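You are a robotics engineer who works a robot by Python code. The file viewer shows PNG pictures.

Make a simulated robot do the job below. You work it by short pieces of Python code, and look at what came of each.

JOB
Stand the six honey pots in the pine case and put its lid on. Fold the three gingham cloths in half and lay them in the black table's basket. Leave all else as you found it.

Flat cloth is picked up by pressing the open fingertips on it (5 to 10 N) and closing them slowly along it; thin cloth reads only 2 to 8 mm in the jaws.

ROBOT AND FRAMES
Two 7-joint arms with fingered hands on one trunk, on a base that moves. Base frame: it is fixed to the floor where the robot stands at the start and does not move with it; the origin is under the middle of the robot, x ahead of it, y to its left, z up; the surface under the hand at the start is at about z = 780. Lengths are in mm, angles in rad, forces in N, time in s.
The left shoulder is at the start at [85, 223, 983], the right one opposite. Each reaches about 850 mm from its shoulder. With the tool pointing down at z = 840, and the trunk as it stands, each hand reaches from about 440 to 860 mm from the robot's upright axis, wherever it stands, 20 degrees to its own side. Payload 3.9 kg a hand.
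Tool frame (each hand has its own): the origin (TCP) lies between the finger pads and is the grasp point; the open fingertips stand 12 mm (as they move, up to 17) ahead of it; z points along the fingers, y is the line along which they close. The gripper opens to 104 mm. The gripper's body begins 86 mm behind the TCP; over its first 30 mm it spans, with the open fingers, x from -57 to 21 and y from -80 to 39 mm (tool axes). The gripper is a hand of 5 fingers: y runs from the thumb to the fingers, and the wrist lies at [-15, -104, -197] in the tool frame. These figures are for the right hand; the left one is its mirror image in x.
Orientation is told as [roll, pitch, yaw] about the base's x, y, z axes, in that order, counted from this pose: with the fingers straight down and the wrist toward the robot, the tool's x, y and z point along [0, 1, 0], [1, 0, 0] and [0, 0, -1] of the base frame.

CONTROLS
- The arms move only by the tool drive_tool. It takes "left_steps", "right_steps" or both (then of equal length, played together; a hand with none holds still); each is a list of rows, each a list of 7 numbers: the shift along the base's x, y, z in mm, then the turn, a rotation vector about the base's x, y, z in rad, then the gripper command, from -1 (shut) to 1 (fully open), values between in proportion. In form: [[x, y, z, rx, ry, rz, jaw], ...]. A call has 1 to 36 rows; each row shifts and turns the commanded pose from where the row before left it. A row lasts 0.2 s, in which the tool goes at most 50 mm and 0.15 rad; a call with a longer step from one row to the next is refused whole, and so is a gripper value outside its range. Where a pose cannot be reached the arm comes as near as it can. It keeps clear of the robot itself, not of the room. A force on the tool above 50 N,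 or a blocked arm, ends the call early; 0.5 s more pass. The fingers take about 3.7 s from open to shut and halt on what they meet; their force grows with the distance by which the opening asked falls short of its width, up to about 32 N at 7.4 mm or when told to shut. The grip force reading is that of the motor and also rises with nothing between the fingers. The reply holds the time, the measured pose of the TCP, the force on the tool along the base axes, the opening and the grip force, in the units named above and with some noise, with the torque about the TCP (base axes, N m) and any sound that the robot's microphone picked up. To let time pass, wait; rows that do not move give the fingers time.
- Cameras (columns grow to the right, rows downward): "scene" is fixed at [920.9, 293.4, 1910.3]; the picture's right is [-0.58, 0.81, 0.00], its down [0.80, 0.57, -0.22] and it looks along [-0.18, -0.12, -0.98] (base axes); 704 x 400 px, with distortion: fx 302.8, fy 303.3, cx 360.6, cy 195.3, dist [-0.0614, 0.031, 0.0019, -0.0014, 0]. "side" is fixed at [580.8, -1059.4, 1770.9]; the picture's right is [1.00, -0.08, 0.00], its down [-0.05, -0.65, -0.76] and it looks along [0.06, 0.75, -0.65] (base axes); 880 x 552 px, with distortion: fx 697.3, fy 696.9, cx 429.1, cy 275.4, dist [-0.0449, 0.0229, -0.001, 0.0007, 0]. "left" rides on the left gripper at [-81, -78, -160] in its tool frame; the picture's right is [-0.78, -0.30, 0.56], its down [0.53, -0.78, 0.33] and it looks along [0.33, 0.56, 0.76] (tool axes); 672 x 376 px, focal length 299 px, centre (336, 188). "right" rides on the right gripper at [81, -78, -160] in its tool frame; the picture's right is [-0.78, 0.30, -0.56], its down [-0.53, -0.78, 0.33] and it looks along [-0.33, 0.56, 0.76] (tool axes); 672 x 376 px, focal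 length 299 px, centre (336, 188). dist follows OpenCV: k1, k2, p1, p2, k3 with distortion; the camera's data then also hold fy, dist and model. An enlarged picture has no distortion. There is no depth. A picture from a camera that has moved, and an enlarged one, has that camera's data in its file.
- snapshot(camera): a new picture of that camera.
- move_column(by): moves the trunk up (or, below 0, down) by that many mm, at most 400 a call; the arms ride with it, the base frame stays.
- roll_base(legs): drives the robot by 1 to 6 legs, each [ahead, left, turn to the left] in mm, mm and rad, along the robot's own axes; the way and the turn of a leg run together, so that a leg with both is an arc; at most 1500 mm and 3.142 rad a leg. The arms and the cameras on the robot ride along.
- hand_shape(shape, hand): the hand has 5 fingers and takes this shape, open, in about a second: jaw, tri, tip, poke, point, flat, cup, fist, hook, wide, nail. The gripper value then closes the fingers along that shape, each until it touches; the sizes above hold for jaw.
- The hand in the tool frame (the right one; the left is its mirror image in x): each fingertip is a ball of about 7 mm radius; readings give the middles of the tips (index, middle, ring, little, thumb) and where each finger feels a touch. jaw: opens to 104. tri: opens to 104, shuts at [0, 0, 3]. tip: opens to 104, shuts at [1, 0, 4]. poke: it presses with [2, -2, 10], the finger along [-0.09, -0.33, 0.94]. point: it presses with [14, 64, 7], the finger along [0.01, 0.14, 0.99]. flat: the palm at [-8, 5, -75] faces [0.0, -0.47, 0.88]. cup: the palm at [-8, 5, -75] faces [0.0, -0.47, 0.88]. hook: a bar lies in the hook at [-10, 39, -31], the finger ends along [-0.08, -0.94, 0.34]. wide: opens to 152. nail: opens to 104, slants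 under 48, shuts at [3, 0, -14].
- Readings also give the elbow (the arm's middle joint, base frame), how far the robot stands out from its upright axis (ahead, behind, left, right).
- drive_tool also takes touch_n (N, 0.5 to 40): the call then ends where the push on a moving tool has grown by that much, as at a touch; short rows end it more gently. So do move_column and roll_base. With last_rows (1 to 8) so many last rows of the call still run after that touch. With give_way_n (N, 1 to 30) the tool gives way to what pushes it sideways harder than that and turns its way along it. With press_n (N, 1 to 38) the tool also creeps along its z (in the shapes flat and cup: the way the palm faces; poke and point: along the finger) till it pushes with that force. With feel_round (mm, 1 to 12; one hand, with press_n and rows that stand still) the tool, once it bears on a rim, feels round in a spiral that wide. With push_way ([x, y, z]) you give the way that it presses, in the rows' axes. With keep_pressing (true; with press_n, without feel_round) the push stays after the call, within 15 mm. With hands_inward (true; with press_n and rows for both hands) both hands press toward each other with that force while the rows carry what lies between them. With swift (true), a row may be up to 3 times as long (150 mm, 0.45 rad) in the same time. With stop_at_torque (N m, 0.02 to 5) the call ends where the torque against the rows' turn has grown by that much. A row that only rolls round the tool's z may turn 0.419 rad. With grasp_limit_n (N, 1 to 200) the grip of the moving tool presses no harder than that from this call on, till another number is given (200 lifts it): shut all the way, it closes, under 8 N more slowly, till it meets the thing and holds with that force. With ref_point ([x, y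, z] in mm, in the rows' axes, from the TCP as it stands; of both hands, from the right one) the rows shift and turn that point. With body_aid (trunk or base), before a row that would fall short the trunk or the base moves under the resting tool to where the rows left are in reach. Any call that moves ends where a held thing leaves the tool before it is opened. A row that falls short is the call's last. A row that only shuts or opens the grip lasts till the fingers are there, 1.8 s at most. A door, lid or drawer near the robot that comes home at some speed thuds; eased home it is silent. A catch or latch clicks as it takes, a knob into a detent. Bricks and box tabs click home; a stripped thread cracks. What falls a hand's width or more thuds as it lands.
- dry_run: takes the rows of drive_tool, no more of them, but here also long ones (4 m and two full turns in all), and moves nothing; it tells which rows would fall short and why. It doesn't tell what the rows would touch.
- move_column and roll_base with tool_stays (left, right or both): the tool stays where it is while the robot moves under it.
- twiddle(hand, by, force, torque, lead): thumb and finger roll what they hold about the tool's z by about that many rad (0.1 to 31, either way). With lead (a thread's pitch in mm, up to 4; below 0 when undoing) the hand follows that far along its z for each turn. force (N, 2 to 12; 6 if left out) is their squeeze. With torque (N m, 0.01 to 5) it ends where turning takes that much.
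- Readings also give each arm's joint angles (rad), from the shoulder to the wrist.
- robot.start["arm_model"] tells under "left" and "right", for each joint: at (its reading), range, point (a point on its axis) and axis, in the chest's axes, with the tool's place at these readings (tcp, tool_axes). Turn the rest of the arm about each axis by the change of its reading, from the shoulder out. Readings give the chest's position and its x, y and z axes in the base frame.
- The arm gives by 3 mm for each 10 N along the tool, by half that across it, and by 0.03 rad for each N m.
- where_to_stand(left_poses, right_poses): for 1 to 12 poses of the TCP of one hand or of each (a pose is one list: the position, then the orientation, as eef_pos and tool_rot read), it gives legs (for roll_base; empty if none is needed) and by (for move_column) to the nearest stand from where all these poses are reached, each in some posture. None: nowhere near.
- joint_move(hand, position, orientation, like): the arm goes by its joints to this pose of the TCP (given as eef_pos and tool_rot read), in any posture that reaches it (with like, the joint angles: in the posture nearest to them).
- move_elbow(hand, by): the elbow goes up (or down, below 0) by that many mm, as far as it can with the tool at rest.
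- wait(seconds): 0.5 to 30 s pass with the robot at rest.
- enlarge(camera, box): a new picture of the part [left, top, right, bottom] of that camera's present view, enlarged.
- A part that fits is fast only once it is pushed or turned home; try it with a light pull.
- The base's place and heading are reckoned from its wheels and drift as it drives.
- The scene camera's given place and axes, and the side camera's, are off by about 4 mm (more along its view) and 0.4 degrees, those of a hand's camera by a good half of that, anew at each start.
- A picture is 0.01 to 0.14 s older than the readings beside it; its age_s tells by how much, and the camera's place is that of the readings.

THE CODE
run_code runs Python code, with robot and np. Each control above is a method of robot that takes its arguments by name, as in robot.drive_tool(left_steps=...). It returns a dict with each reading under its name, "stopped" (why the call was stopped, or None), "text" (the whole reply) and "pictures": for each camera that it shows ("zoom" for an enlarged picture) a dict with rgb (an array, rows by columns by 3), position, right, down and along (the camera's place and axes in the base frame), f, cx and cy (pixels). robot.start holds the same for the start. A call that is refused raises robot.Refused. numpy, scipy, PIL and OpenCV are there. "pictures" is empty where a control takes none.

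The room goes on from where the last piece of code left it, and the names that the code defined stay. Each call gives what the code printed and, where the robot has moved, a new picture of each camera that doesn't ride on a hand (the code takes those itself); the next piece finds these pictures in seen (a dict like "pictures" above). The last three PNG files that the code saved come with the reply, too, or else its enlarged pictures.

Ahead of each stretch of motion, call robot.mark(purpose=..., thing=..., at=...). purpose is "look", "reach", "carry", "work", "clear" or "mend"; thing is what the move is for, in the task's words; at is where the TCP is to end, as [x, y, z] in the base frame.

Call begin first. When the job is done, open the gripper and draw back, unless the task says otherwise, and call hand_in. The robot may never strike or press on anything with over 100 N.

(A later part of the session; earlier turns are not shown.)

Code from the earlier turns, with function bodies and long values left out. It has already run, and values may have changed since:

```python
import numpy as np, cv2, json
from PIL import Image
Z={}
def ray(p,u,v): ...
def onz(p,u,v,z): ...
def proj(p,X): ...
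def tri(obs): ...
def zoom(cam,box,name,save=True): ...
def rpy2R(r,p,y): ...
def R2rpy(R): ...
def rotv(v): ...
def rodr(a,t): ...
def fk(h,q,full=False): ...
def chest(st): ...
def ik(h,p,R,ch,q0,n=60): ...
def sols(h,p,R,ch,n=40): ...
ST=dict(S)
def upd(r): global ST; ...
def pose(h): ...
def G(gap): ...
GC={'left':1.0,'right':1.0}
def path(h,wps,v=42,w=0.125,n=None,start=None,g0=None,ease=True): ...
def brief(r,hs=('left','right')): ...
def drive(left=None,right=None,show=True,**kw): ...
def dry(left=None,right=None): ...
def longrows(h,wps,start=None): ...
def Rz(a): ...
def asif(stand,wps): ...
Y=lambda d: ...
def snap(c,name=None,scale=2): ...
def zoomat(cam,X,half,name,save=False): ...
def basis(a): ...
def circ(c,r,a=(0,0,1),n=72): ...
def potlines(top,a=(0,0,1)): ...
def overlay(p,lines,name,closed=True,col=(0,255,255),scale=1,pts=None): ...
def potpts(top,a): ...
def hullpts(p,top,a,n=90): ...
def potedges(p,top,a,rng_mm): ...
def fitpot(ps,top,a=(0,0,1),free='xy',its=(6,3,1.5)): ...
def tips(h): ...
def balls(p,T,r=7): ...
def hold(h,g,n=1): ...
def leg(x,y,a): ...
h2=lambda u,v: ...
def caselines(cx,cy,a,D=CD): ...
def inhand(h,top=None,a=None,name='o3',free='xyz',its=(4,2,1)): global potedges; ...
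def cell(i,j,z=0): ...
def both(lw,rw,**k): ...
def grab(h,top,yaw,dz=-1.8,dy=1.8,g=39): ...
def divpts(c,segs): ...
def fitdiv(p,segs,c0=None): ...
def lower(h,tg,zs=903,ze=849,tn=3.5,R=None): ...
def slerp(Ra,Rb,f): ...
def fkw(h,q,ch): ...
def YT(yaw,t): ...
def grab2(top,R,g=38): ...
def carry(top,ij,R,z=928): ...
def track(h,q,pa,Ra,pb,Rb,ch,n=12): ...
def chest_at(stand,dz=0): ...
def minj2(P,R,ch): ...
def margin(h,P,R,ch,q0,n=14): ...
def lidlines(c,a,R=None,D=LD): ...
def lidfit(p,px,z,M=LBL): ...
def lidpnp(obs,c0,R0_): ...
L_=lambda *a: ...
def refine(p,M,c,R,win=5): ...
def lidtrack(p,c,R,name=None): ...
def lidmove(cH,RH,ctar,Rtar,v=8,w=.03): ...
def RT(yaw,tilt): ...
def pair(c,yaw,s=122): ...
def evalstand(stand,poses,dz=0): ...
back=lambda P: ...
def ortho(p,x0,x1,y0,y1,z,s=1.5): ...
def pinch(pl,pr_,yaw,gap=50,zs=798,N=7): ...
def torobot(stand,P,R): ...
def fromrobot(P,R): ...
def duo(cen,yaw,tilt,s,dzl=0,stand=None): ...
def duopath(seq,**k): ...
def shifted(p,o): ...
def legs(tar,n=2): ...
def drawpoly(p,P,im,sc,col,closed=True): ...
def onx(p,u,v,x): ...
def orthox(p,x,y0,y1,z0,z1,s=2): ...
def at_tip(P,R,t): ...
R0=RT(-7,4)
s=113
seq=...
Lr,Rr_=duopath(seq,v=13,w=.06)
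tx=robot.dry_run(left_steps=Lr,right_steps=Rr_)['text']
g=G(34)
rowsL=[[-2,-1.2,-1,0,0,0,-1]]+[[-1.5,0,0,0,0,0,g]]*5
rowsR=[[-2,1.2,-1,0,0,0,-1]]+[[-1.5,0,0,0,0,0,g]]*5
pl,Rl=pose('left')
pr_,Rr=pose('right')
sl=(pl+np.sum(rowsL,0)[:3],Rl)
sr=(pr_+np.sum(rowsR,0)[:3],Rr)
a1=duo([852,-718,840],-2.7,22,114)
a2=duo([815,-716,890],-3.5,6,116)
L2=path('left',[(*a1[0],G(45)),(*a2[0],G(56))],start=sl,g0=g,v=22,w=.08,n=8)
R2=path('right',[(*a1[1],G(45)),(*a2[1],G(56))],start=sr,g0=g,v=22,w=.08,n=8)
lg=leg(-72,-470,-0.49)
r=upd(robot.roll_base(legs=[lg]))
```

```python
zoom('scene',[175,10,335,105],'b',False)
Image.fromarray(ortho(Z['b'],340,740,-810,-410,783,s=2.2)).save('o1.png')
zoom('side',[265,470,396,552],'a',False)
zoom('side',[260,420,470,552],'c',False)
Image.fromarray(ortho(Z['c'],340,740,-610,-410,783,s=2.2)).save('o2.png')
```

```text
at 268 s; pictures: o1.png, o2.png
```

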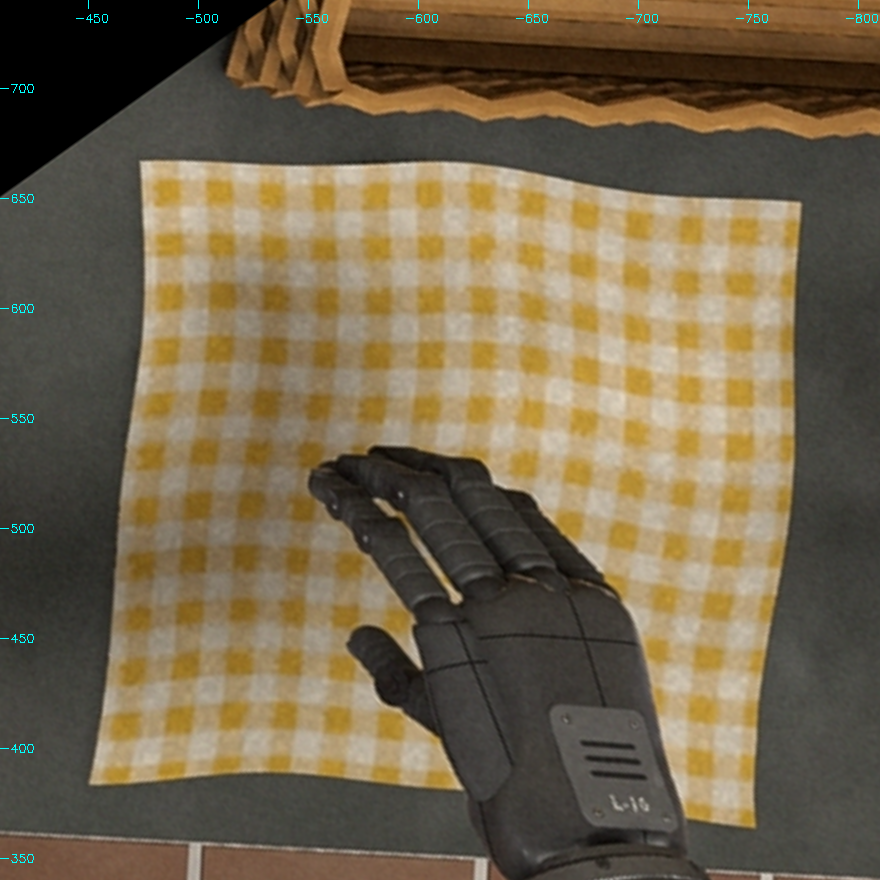

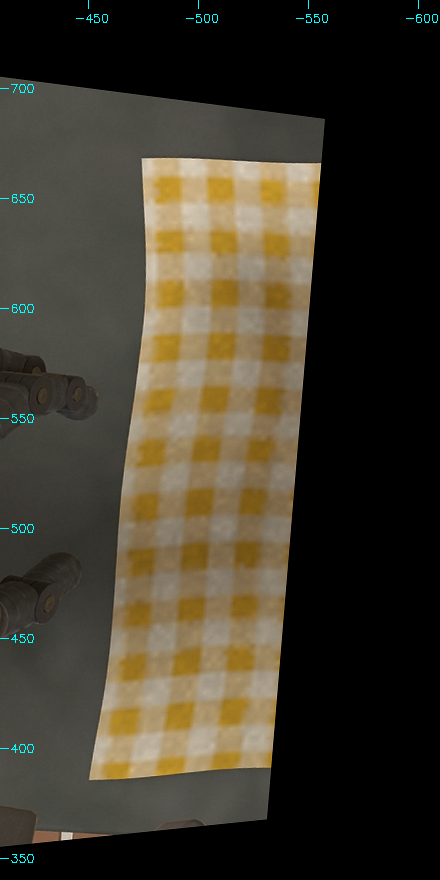

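```python
R=RT(-4.7,-2.3);g=G(52)
pl=[537,-509];pr_=[518,-741]
Lr,Rr_=both([([*pl,826],R,g),([*pl,797],R,g)],[([*pr_,826],R,g),([*pr_,797],R,g)],v=20)
tx=robot.dry_run(left_steps=Lr,right_steps=Rr_)['text'];print(len(Lr),tx[:40])
if 'every row' in tx:
    r=drive(Lr,Rr_);print(ST['left_fingertips'],ST['right_fingertips'])
    if not r['stopped']:
        r=drive(hold('',g,6),hold('',g,6),press_n=9)
        print(ST['left_fingertips'],ST['right_fingertips']);print(tips('left').round(),tips('right').round())
        snap('left','lh');snap('right','rh')
```

```text
7 every row is in reach
left fingertips at
t 270.3 stopped: None
left [536.8, -509.0, 796.7] [-0.003, 0.037, -0.079] F [-0.1, -0.1, 0.0] M [0.01, 0.02, 0.02] gap 52.2 grip 0.1 q [-0.693, 2.32, 0.81, 2.032, 1.161, -1.143, 1.702]
right [517.9, -741.1, 796.9] [-0.002, 0.042, -0.082] F [0.3, -0.2, 0.8] M [0.01, 0.08, 0.02] gap 51.5 grip 0.2 q [1.911, 0.211, -1.669, 1.335, -1.911, 1.066, -2.318]
  > left joints allow a turn about the tool's z of: [2.967, -1.222]
  > right joints allow a turn about the tool's z of: [1.571, -0.349]
[[-5.7, 33.5, 4.1], [10.5, 32.1, 4.0], [27.7, 34.5, 0.3], [42.0, 35.9, -11.9], [-0.4, -34.3, 3.5]] [[5.2, 33.4, 4.2], [-10.9, 32.7, 4.1], [-27.2, 34.5, 0.3], [-42.9, 34.9, -12.2], [0.2, -34.8, 3.6]]
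t 271.8 stopped: None
left [536.8, -508.7, 793.4] [0.002, 0.023, -0.078] F [-0.2, 1.4, 10.6] M [0.02, -0.27, 0.09] gap 51.8 grip 0.1 q [-0.705, 2.328, 0.805, 2.03, 1.136, -1.141, 1.721]
right [517.7, -740.1, 792.0] [-0.002, 0.028, -0.08] F [-0.7, -0.1, 9.9] M [-0.05, -0.32, 0.01] gap 51.5 grip 0.1 q [1.899, 0.213, -1.676, 1.339, -1.932, 1.047, -2.306]
  > left_mean force: [0.75, 0.72, 6.83]
  > right_mean force: [0.03, -0.11, 5.95]
  > left joints allow a turn about the tool's z of: [2.967, -1.222]
  > right joints allow a turn about the tool's z of: [1.571, -0.349]
[[-5.7, 33.5, 4.1], [10.5, 32.1, 4.0], [27.7, 34.5, 0.3], [42.0, 35.9, -11.9], [-0.4, -34.3, 3.5]] [[5.7, 31.9, 4.1], [-10.9, 32.7, 4.1], [-27.2, 34.5, 0.3], [-42.9, 34.9, -12.2], [0.2, -34.8, 3.6]]
[[ 569. -521.  791.]
 [ 570. -505.  791.]
 [ 576. -488.  795.]
 [ 580. -475.  807.]
 [ 503. -502.  788.]] [[ 550. -741.  789.]
 [ 548. -757.  789.]
 [ 546. -774.  793.]
 [ 543. -789.  806.]
 [ 484. -733.  787.]]
at 272 s; pictures: scene, side, lh.png, rh.png
```

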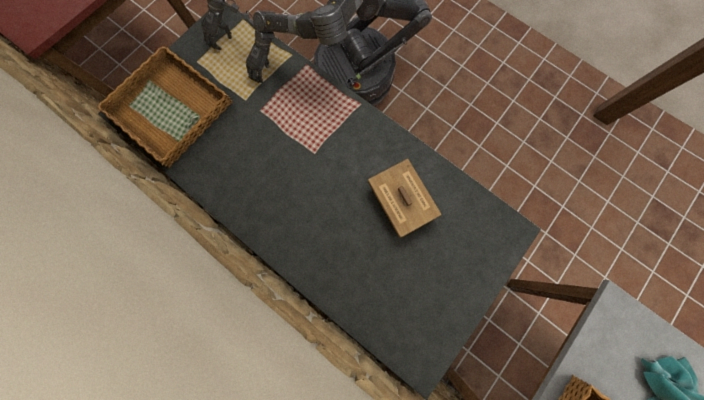

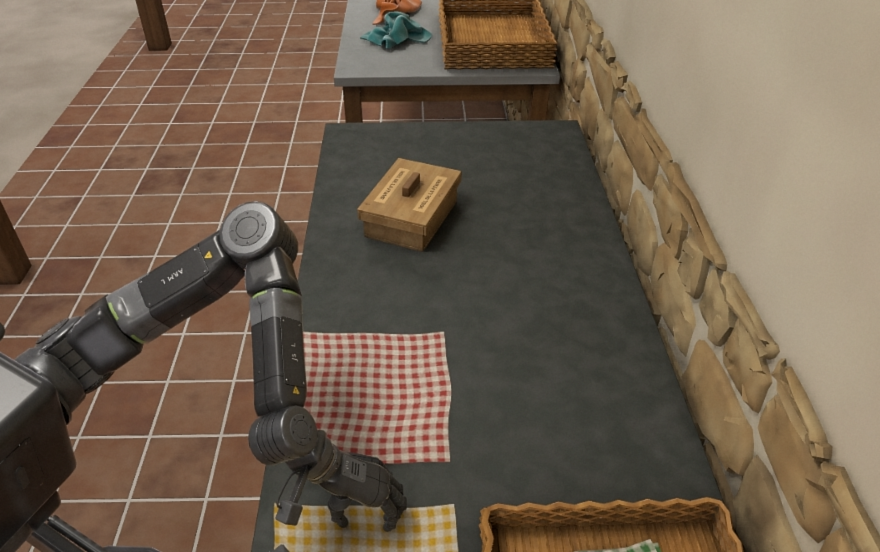

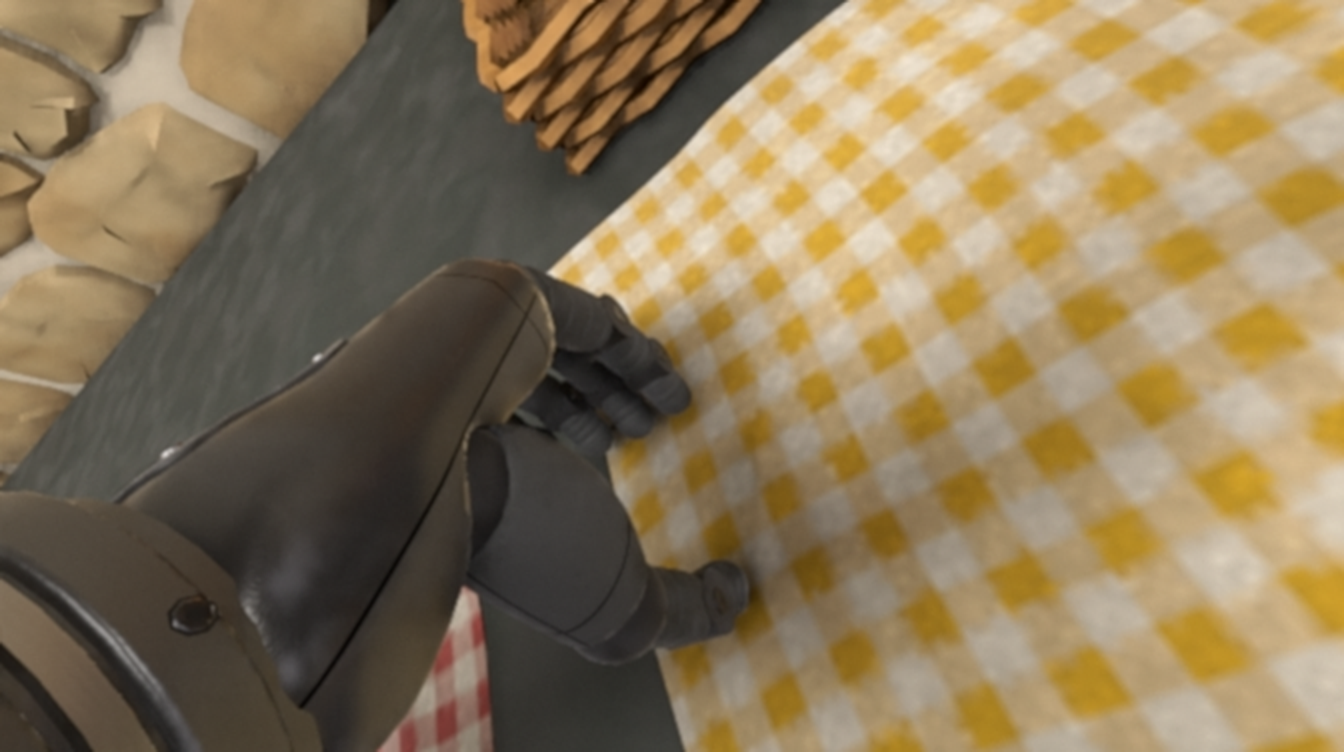

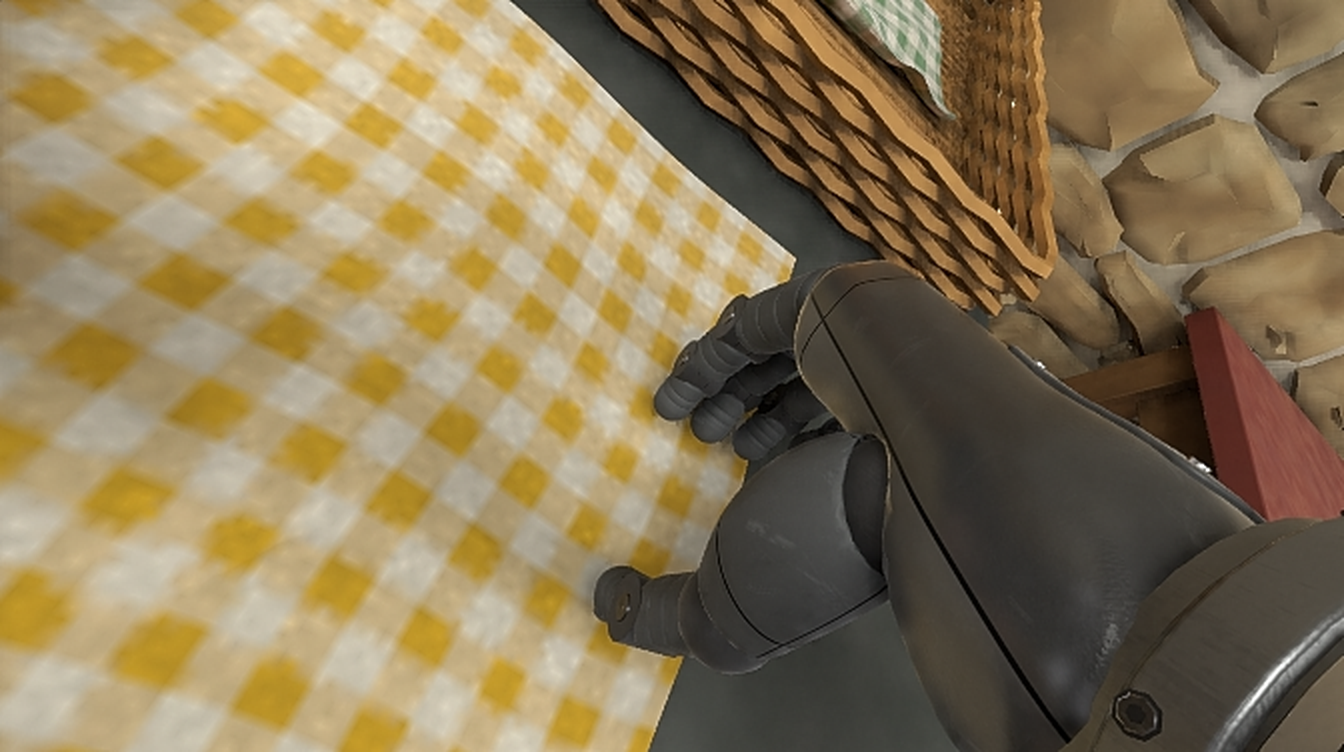

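```python
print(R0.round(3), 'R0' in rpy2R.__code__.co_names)
R0=np.array([[0,1,0],[1,0,0],[0,0,-1]],float)
print(pose('left')[1].round(3),tips('left').round(1))
ax=Rz(np.radians(-4.7))@np.array([0,1,0.])
rows=[[0,0,0,*(ax*-0.022),g]]*2+hold('',g,3)
r=drive(rows,rows,press_n=9);print(tips('left').round(1),tips('right').round(1))
```

```text
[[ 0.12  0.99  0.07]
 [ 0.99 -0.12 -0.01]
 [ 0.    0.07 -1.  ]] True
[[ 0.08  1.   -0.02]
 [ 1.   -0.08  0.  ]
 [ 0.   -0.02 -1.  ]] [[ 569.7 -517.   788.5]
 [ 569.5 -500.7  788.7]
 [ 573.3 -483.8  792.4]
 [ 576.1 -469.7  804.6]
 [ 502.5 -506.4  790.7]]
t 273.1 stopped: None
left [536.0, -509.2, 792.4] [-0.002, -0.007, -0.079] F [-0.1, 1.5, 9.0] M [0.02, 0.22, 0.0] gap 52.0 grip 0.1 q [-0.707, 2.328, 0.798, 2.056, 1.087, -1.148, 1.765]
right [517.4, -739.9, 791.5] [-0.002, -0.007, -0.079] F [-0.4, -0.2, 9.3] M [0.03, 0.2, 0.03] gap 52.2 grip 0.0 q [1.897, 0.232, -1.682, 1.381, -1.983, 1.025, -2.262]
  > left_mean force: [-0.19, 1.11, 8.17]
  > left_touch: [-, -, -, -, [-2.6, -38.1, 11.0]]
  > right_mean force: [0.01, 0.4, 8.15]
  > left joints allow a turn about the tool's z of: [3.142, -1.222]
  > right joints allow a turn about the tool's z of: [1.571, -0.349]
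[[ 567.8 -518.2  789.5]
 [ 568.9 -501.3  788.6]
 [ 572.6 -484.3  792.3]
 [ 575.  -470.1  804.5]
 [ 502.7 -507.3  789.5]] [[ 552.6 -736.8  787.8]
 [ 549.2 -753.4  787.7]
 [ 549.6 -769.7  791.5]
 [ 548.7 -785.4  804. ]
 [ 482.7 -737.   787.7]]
at 273 s; pictures: scene, side
```

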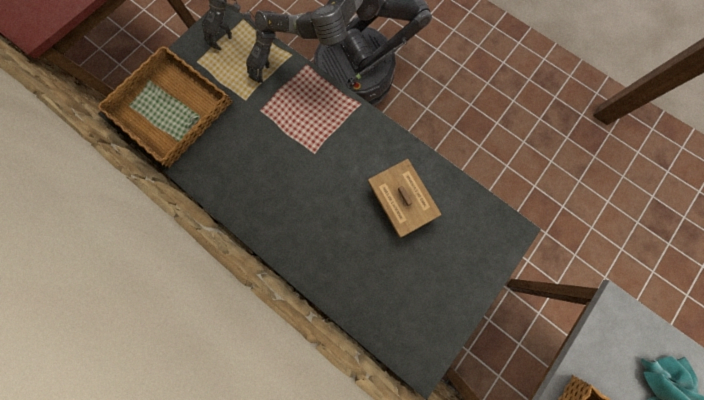

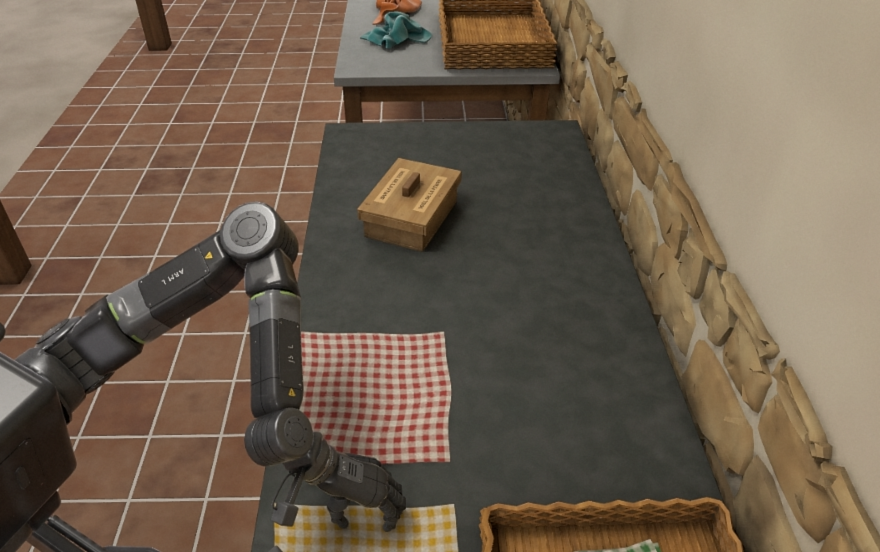

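```python
rows=[[0,0,0,*(ax*0.012),g]]+hold('',g,1)+hold('',-1,3)
r=drive(rows,rows,press_n=9);print(ST['left_fingertips'],ST['right_fingertips'])
snap('left','lh');snap('right','rh')
zoom('scene',[175,10,335,105],'b',False)
Image.fromarray(ortho(Z['b'],340,740,-810,-410,783,s=2.2)).save('o1.png')
```

```text
t 276.3 stopped: stopped in row 5 (right hand): the held thing left the tool; the commanded pose is now the measured one
left [537.1, -510.1, 792.2] [-0.007, -0.003, -0.08] F [-0.2, -2.8, 3.0] M [-0.09, 0.02, -0.04] gap 11.0 grip 32.3 q [-0.702, 2.323, 0.796, 2.056, 1.091, -1.143, 1.759]
right [517.4, -741.2, 790.9] [-0.002, 0.0, -0.086] F [0.2, -1.1, 6.1] M [-0.01, -0.05, 0.02] gap 7.0 grip 0.1 q [1.899, 0.23, -1.681, 1.379, -1.977, 1.031, -2.258]
  > left_mean force: [1.27, 0.97, 8.24]
  > right_mean force: [1.03, 0.49, 8.35]
  > left joints allow a turn about the tool's z of: [3.142, -1.222]
  > right joints allow a turn about the tool's z of: [1.571, -0.349]
  > stopped in row 5 (right hand): the held thing left the tool; the commanded pose is now the measured one
[[-1.5, 15.1, 3.6], [12.2, 13.1, 1.0], [27.6, 11.6, -0.6], [42.9, 13.8, -11.7], [0.3, 6.3, -3.2]] [[6.2, 3.6, 3.2], [-11.0, 15.1, 2.5], [-27.3, 8.2, -0.1], [-43.3, 8.4, -11.5], [0.0, -8.1, 2.2]]
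at 277 s; pictures: scene, side, lh.png, rh.png, o1.png
```

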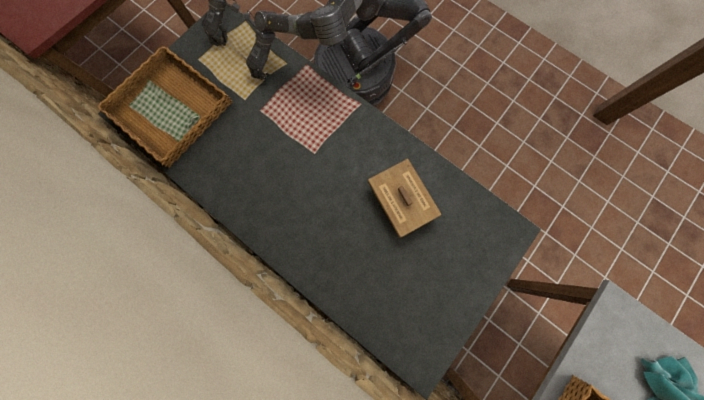

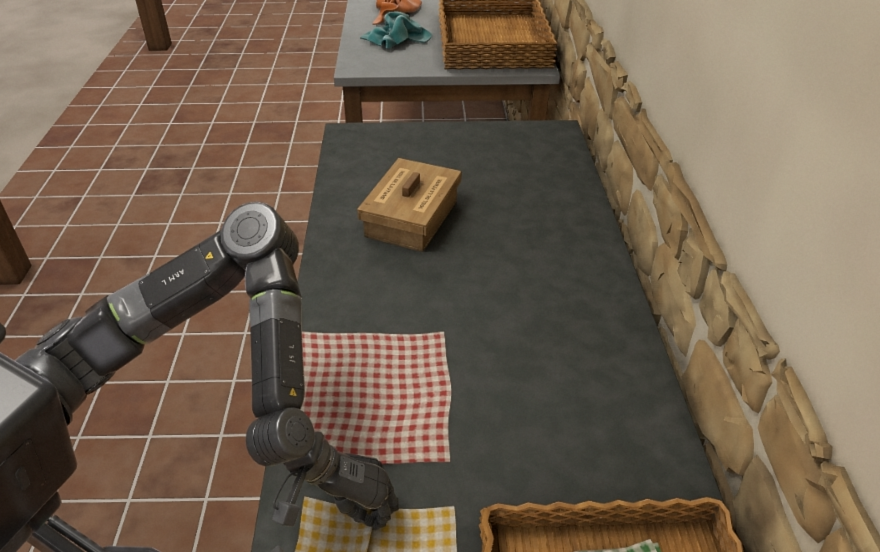

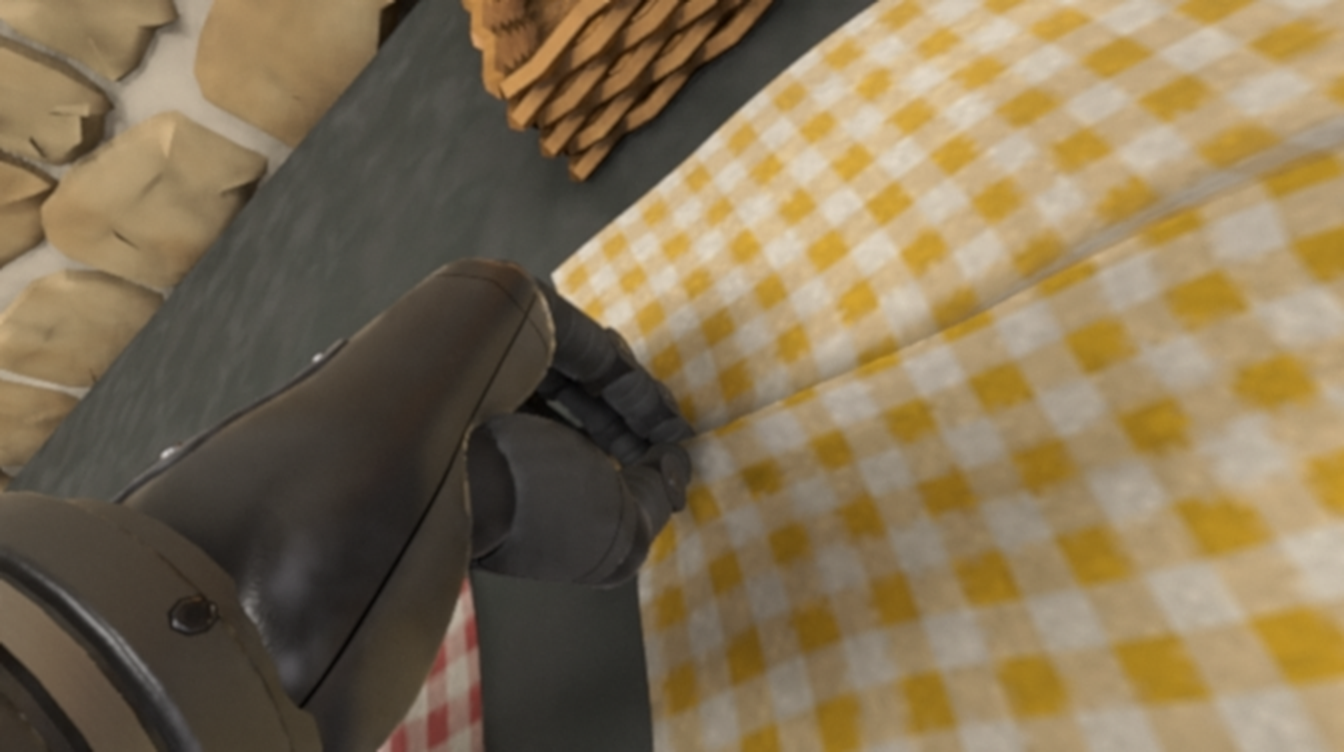

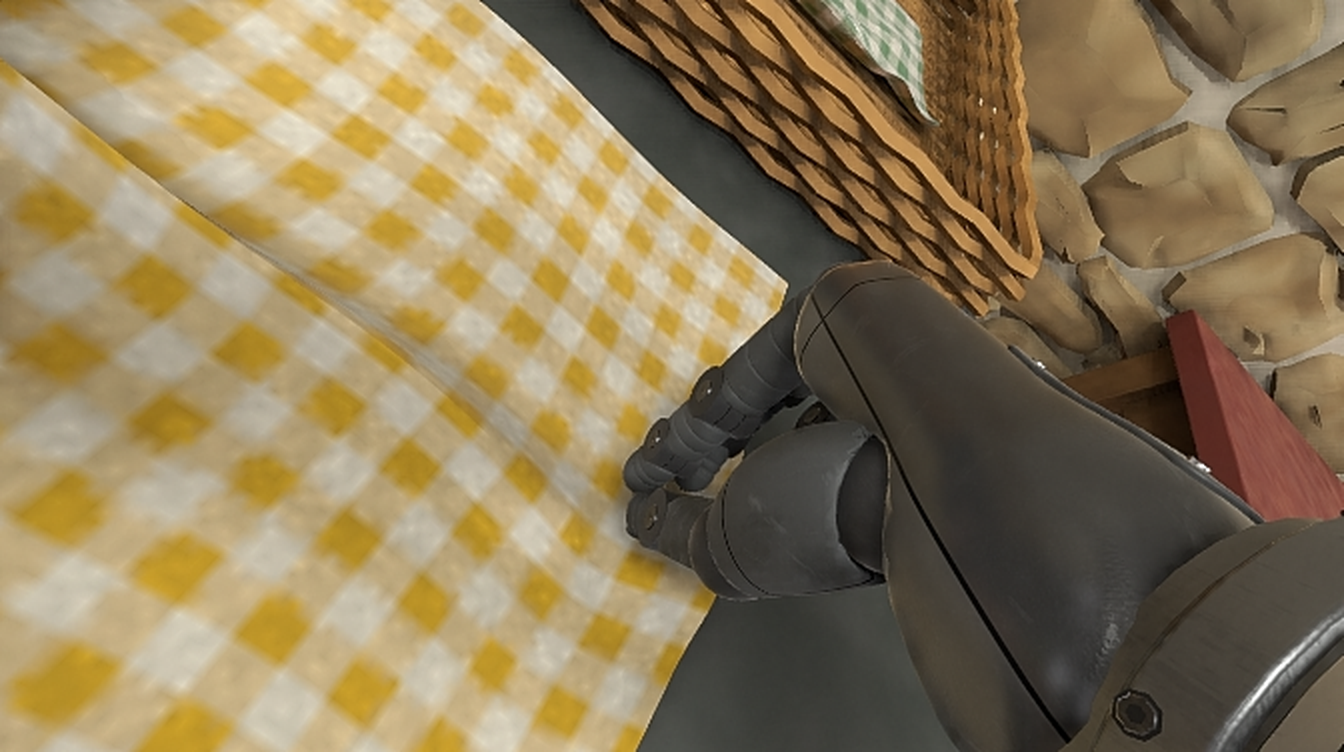

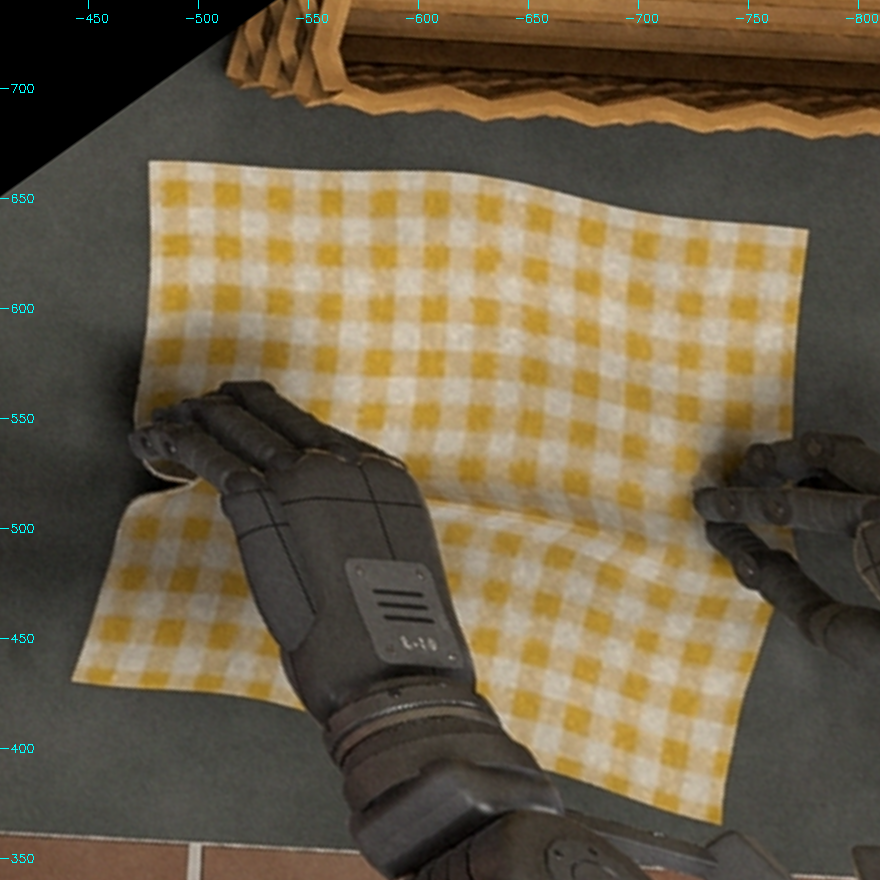

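```python
robot.mark(purpose='mend',thing='yellow gingham cloth',at=[510,-741,793])
GC['left']=-1;GC['right']=-1
pl,Rl=pose('left');pr_,Rr=pose('right')
Lr=path('left',[(pl+[0,0,20],None,-1)],n=8)
Rr_=path('right',[(pr_+[-2,0,16],None,g),(pr_+[-8,0,22],None,g)],n=8,g0=g)
r=drive(Lr,Rr_);print(ST['left_fingertips'],ST['right_fingertips'])
snap('left','lh');snap('right','rh')
zoom('scene',[175,10,335,105],'b',False)
Image.fromarray(ortho(Z['b'],340,740,-810,-410,783,s=2.2)).save('o1.png')
```

```text
t 279.1 stopped: None
left [537.6, -508.5, 810.9] [-0.005, 0.0, -0.079] F [0.2, -0.1, -0.3] M [0.0, 0.05, -0.01] gap 7.0 grip 32.5 q [-0.656, 2.318, 0.806, 2.054, 1.148, -1.161, 1.717]
right [509.8, -739.7, 809.8] [-0.002, 0.004, -0.084] F [0.1, -0.2, 0.2] M [0.02, 0.02, 0.02] gap 52.8 grip 0.0 q [1.932, 0.251, -1.665, 1.421, -1.953, 1.066, -2.253]
  > left joints allow a turn about the tool's z of: [3.142, -1.222]
  > right joints allow a turn about the tool's z of: [1.745, -0.349]
[[-11.2, 14.7, 3.4], [10.1, 12.6, 1.6], [27.2, 9.9, 0.2], [41.5, 9.9, -11.5], [-3.1, 8.8, -3.8]] [[5.9, 33.2, 3.9], [-11.0, 33.5, 4.9], [-28.4, 31.7, -0.7], [-42.6, 34.5, -12.8], [-0.4, -33.0, 2.1]]
at 279 s; pictures: scene, side, lh.png, rh.png, o1.png
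```

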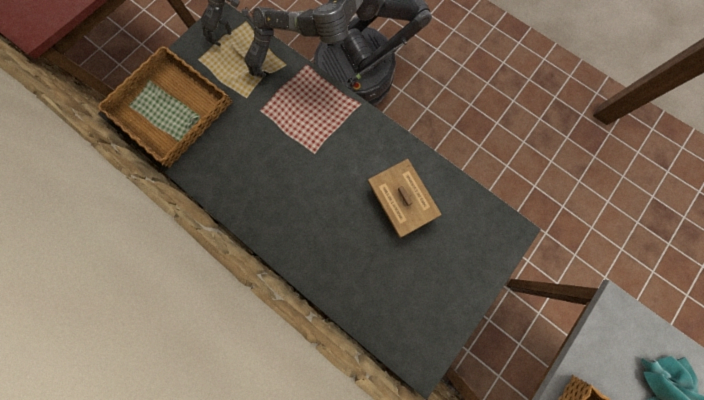

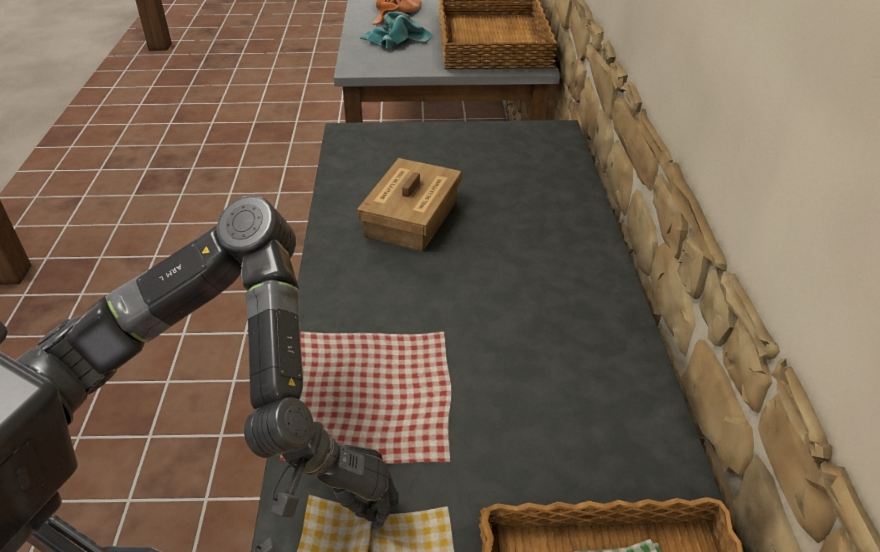

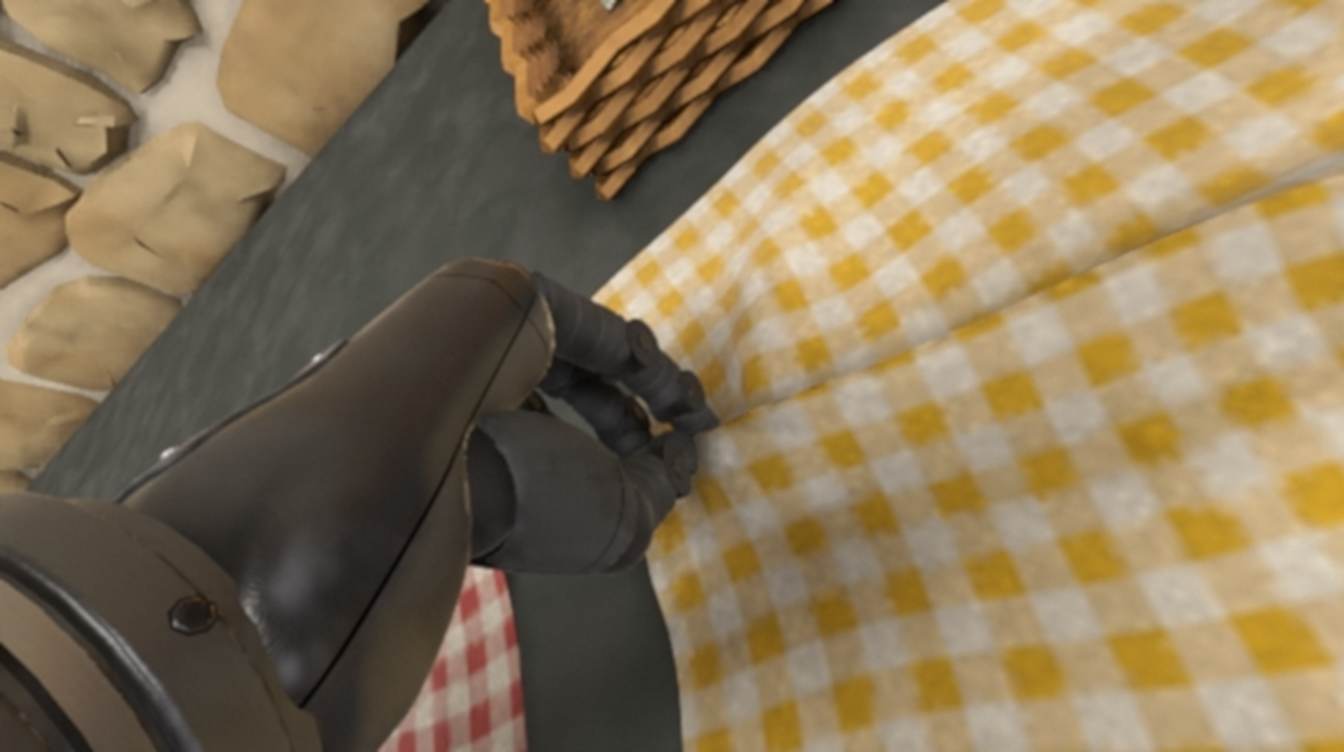

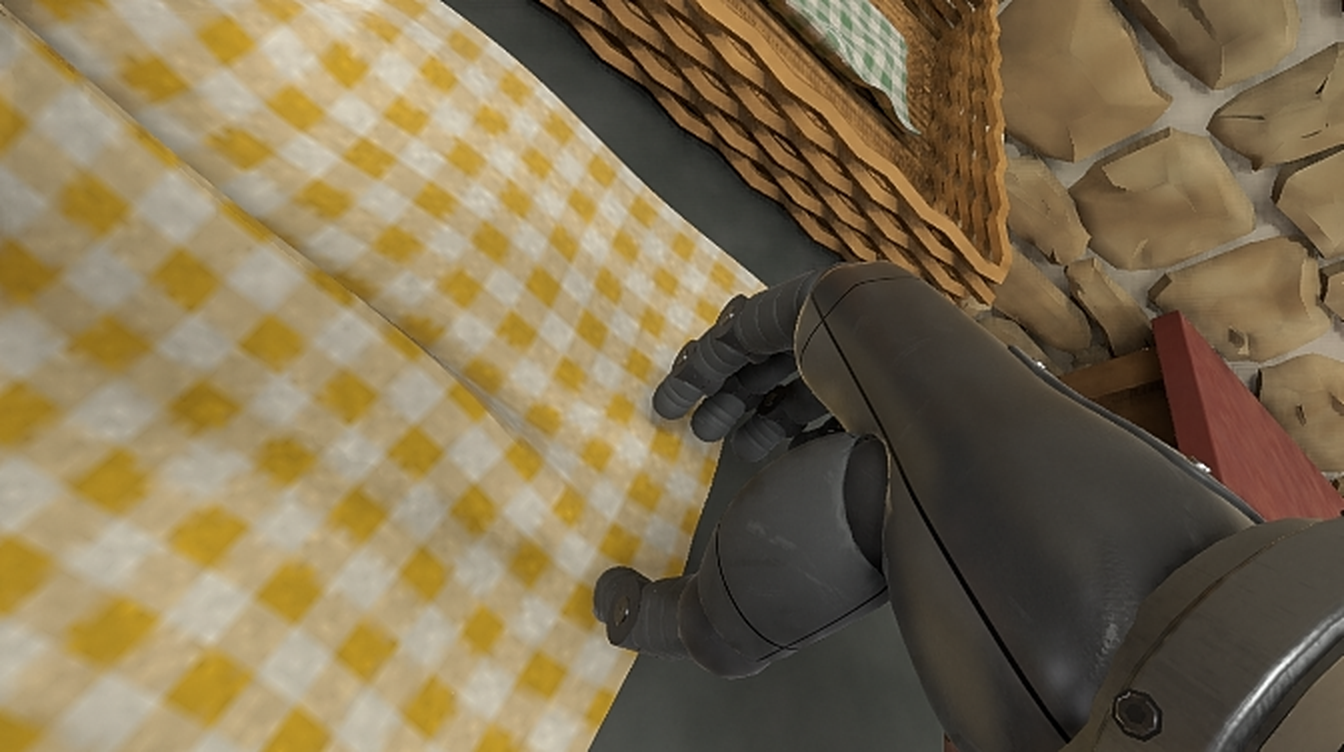

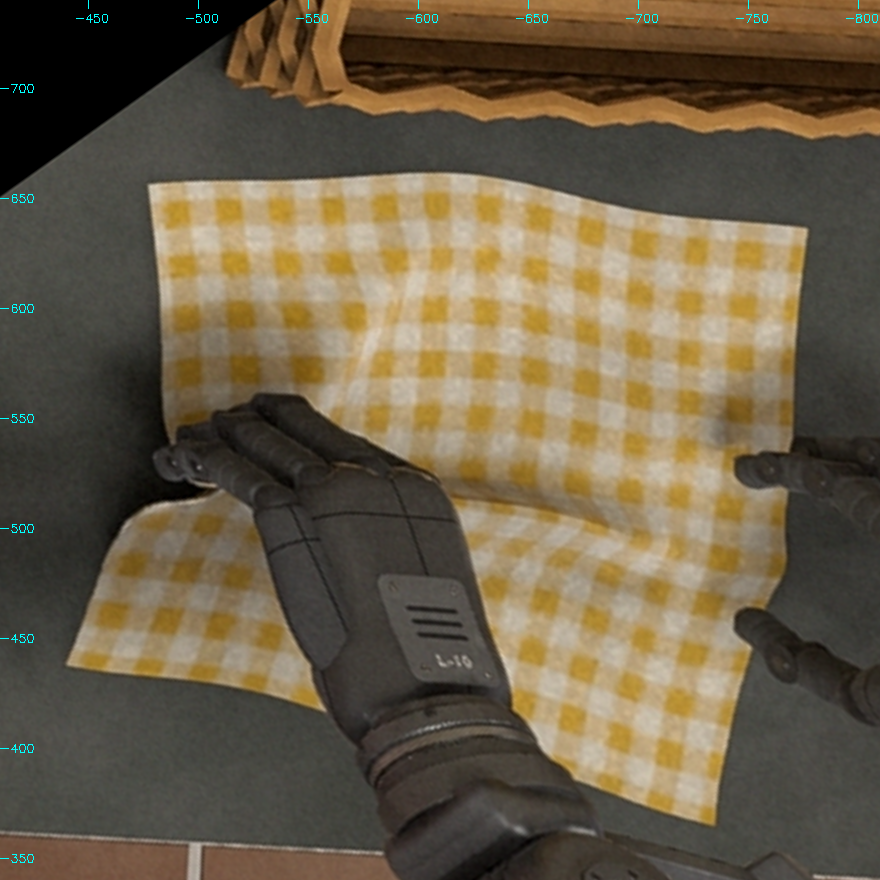

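```python
R=RT(-6,-0.2)
Rr_=path('right',[([506,-740,803],R,g),([506,-740,795],R,g)],v=8)
r=drive(None,Rr_)
if not r['stopped']:
    r=drive(None,hold('',g,5)+hold('',-1,3),press_n=6);print(ST['right_fingertips'])
snap('left','lh');snap('right','rh')
zoom('scene',[175,10,335,105],'b',False)
Image.fromarray(ortho(Z['b'],340,740,-810,-410,783,s=2.2)).save('o1.png')
```

```text
t 280.2 stopped: None
right [505.8, -739.1, 794.6] [0.003, -0.002, -0.107] F [0.0, -0.1, 0.6] M [0.0, 0.03, 0.01] gap 52.8 grip 0.1 q [1.911, 0.26, -1.682, 1.449, -1.997, 1.056, -2.194]
  > right joints allow a turn about the tool's z of: [1.745, -0.524]
t 285.4 stopped: stopped in row 8 (right hand): the held thing left the tool; the commanded pose is now the measured one
right [506.9, -739.6, 790.6] [0.003, -0.002, -0.107] F [1.4, -0.1, 4.7] M [-0.06, -0.03, 0.03] gap 0.0 grip 0.0 q [1.904, 0.257, -1.686, 1.442, -2.004, 1.051, -2.196]
  > left_mean force: [0.14, -0.09, -0.21]
  > right_mean force: [-0.11, -0.25, 4.86]
  > right joints allow a turn about the tool's z of: [1.745, -0.524]
  > stopped in row 8 (right hand): the held thing left the tool; the commanded pose is now the measured one
[[5.6, -1.2, 2.6], [-11.0, 16.8, 3.3], [-27.2, 2.8, -0.1], [-42.7, 3.7, -11.4], [-5.2, 2.5, 0.6]]
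at 285 s; pictures: scene, side, lh.png, rh.png, o1.png
```

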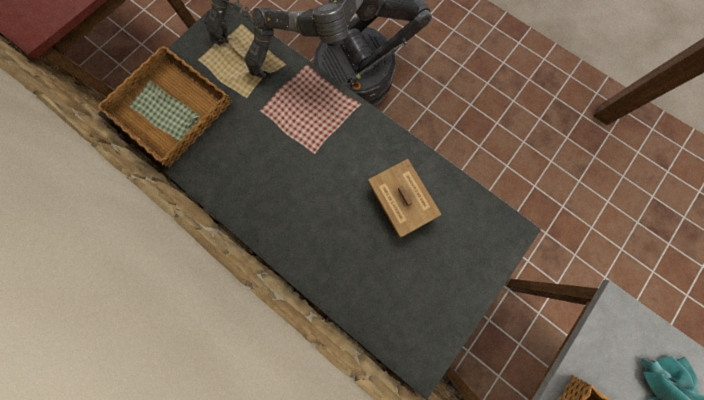

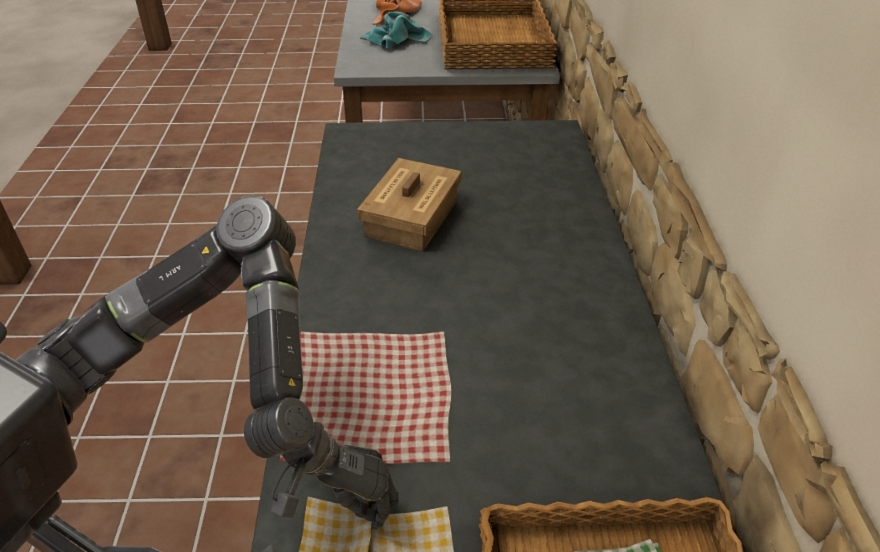

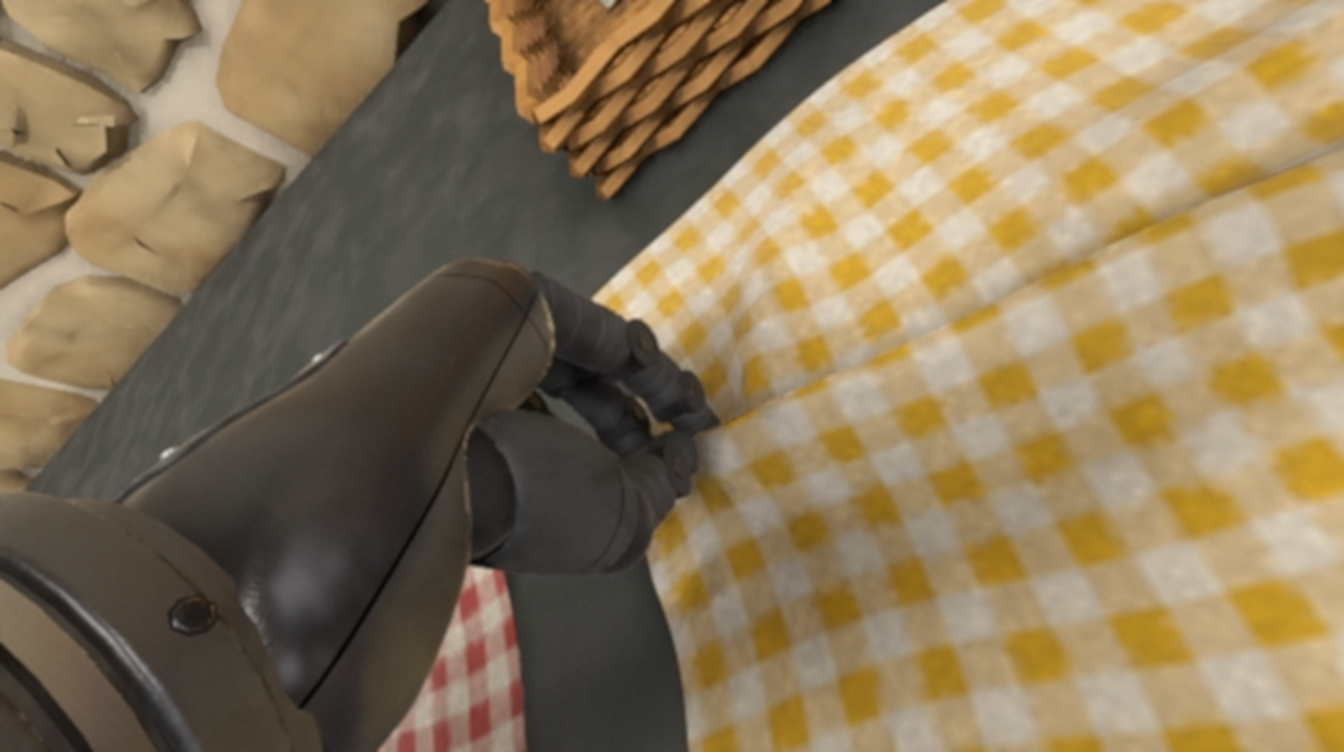

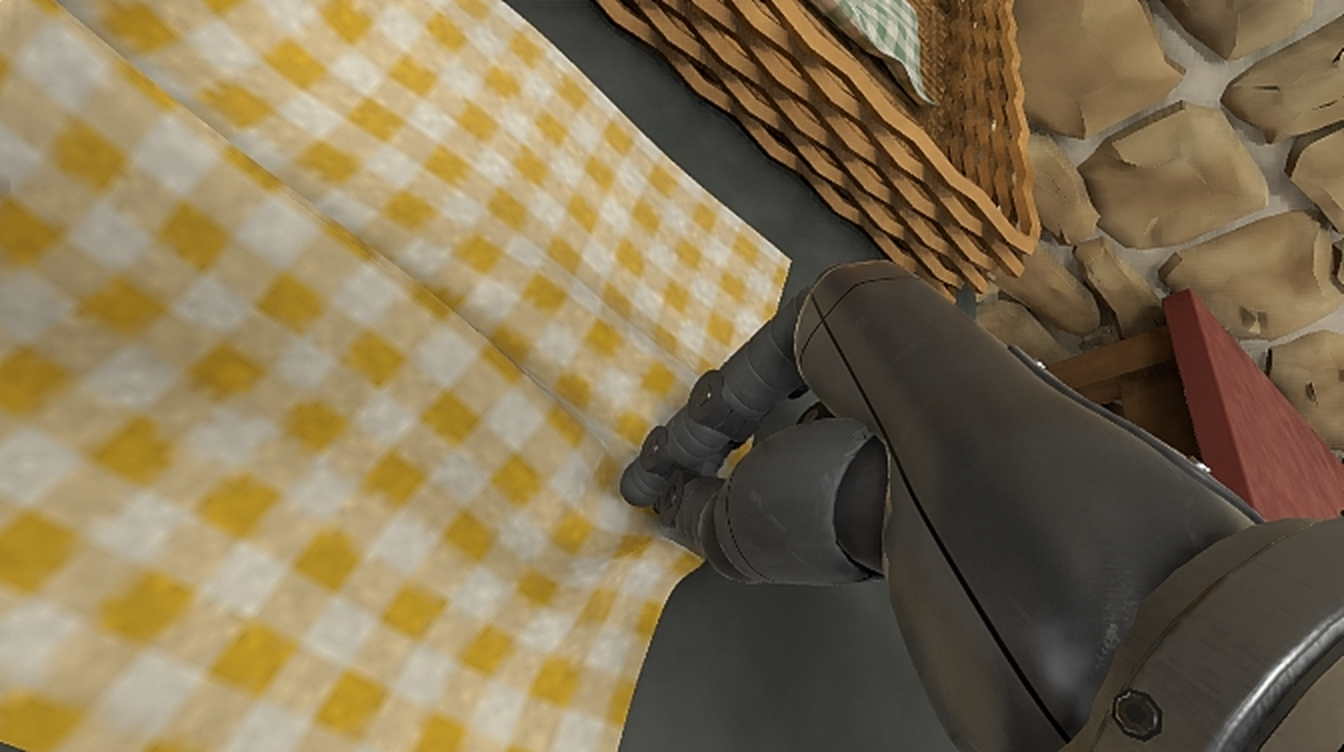

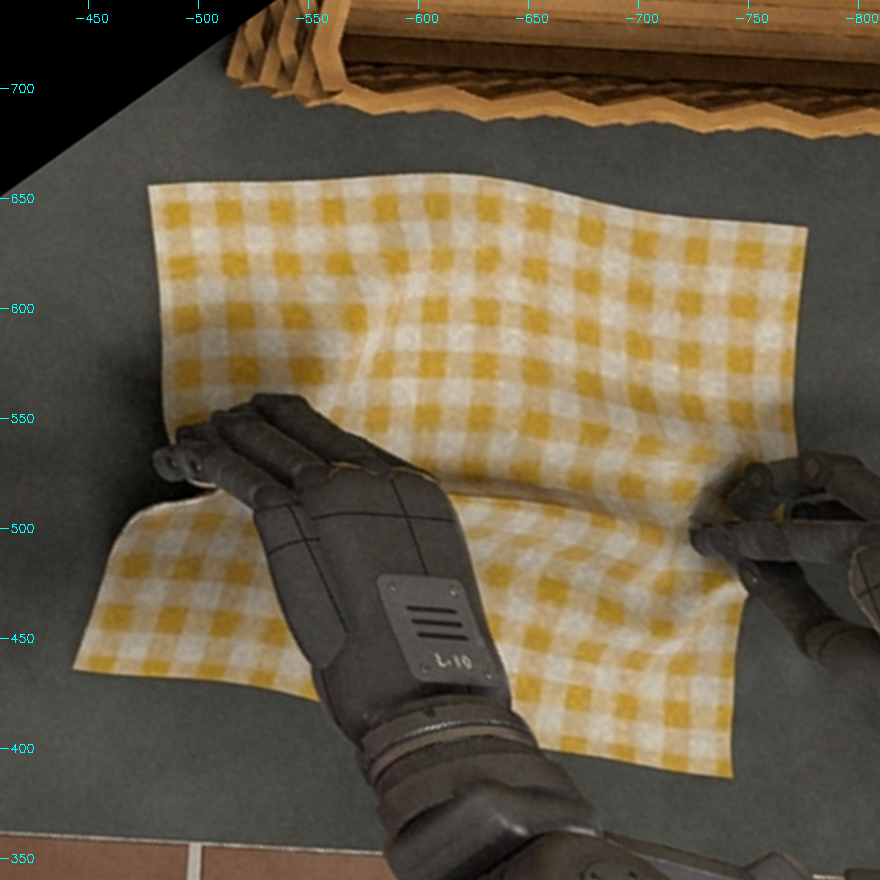

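```python
zoom('right',[270,190,410,310],'a')
zoom('scene',[200,25,245,59],'c')
zoom('left',[290,160,400,270],'d')
```

```text
at 285 s; pictures: a.png, c.png, d.png
```

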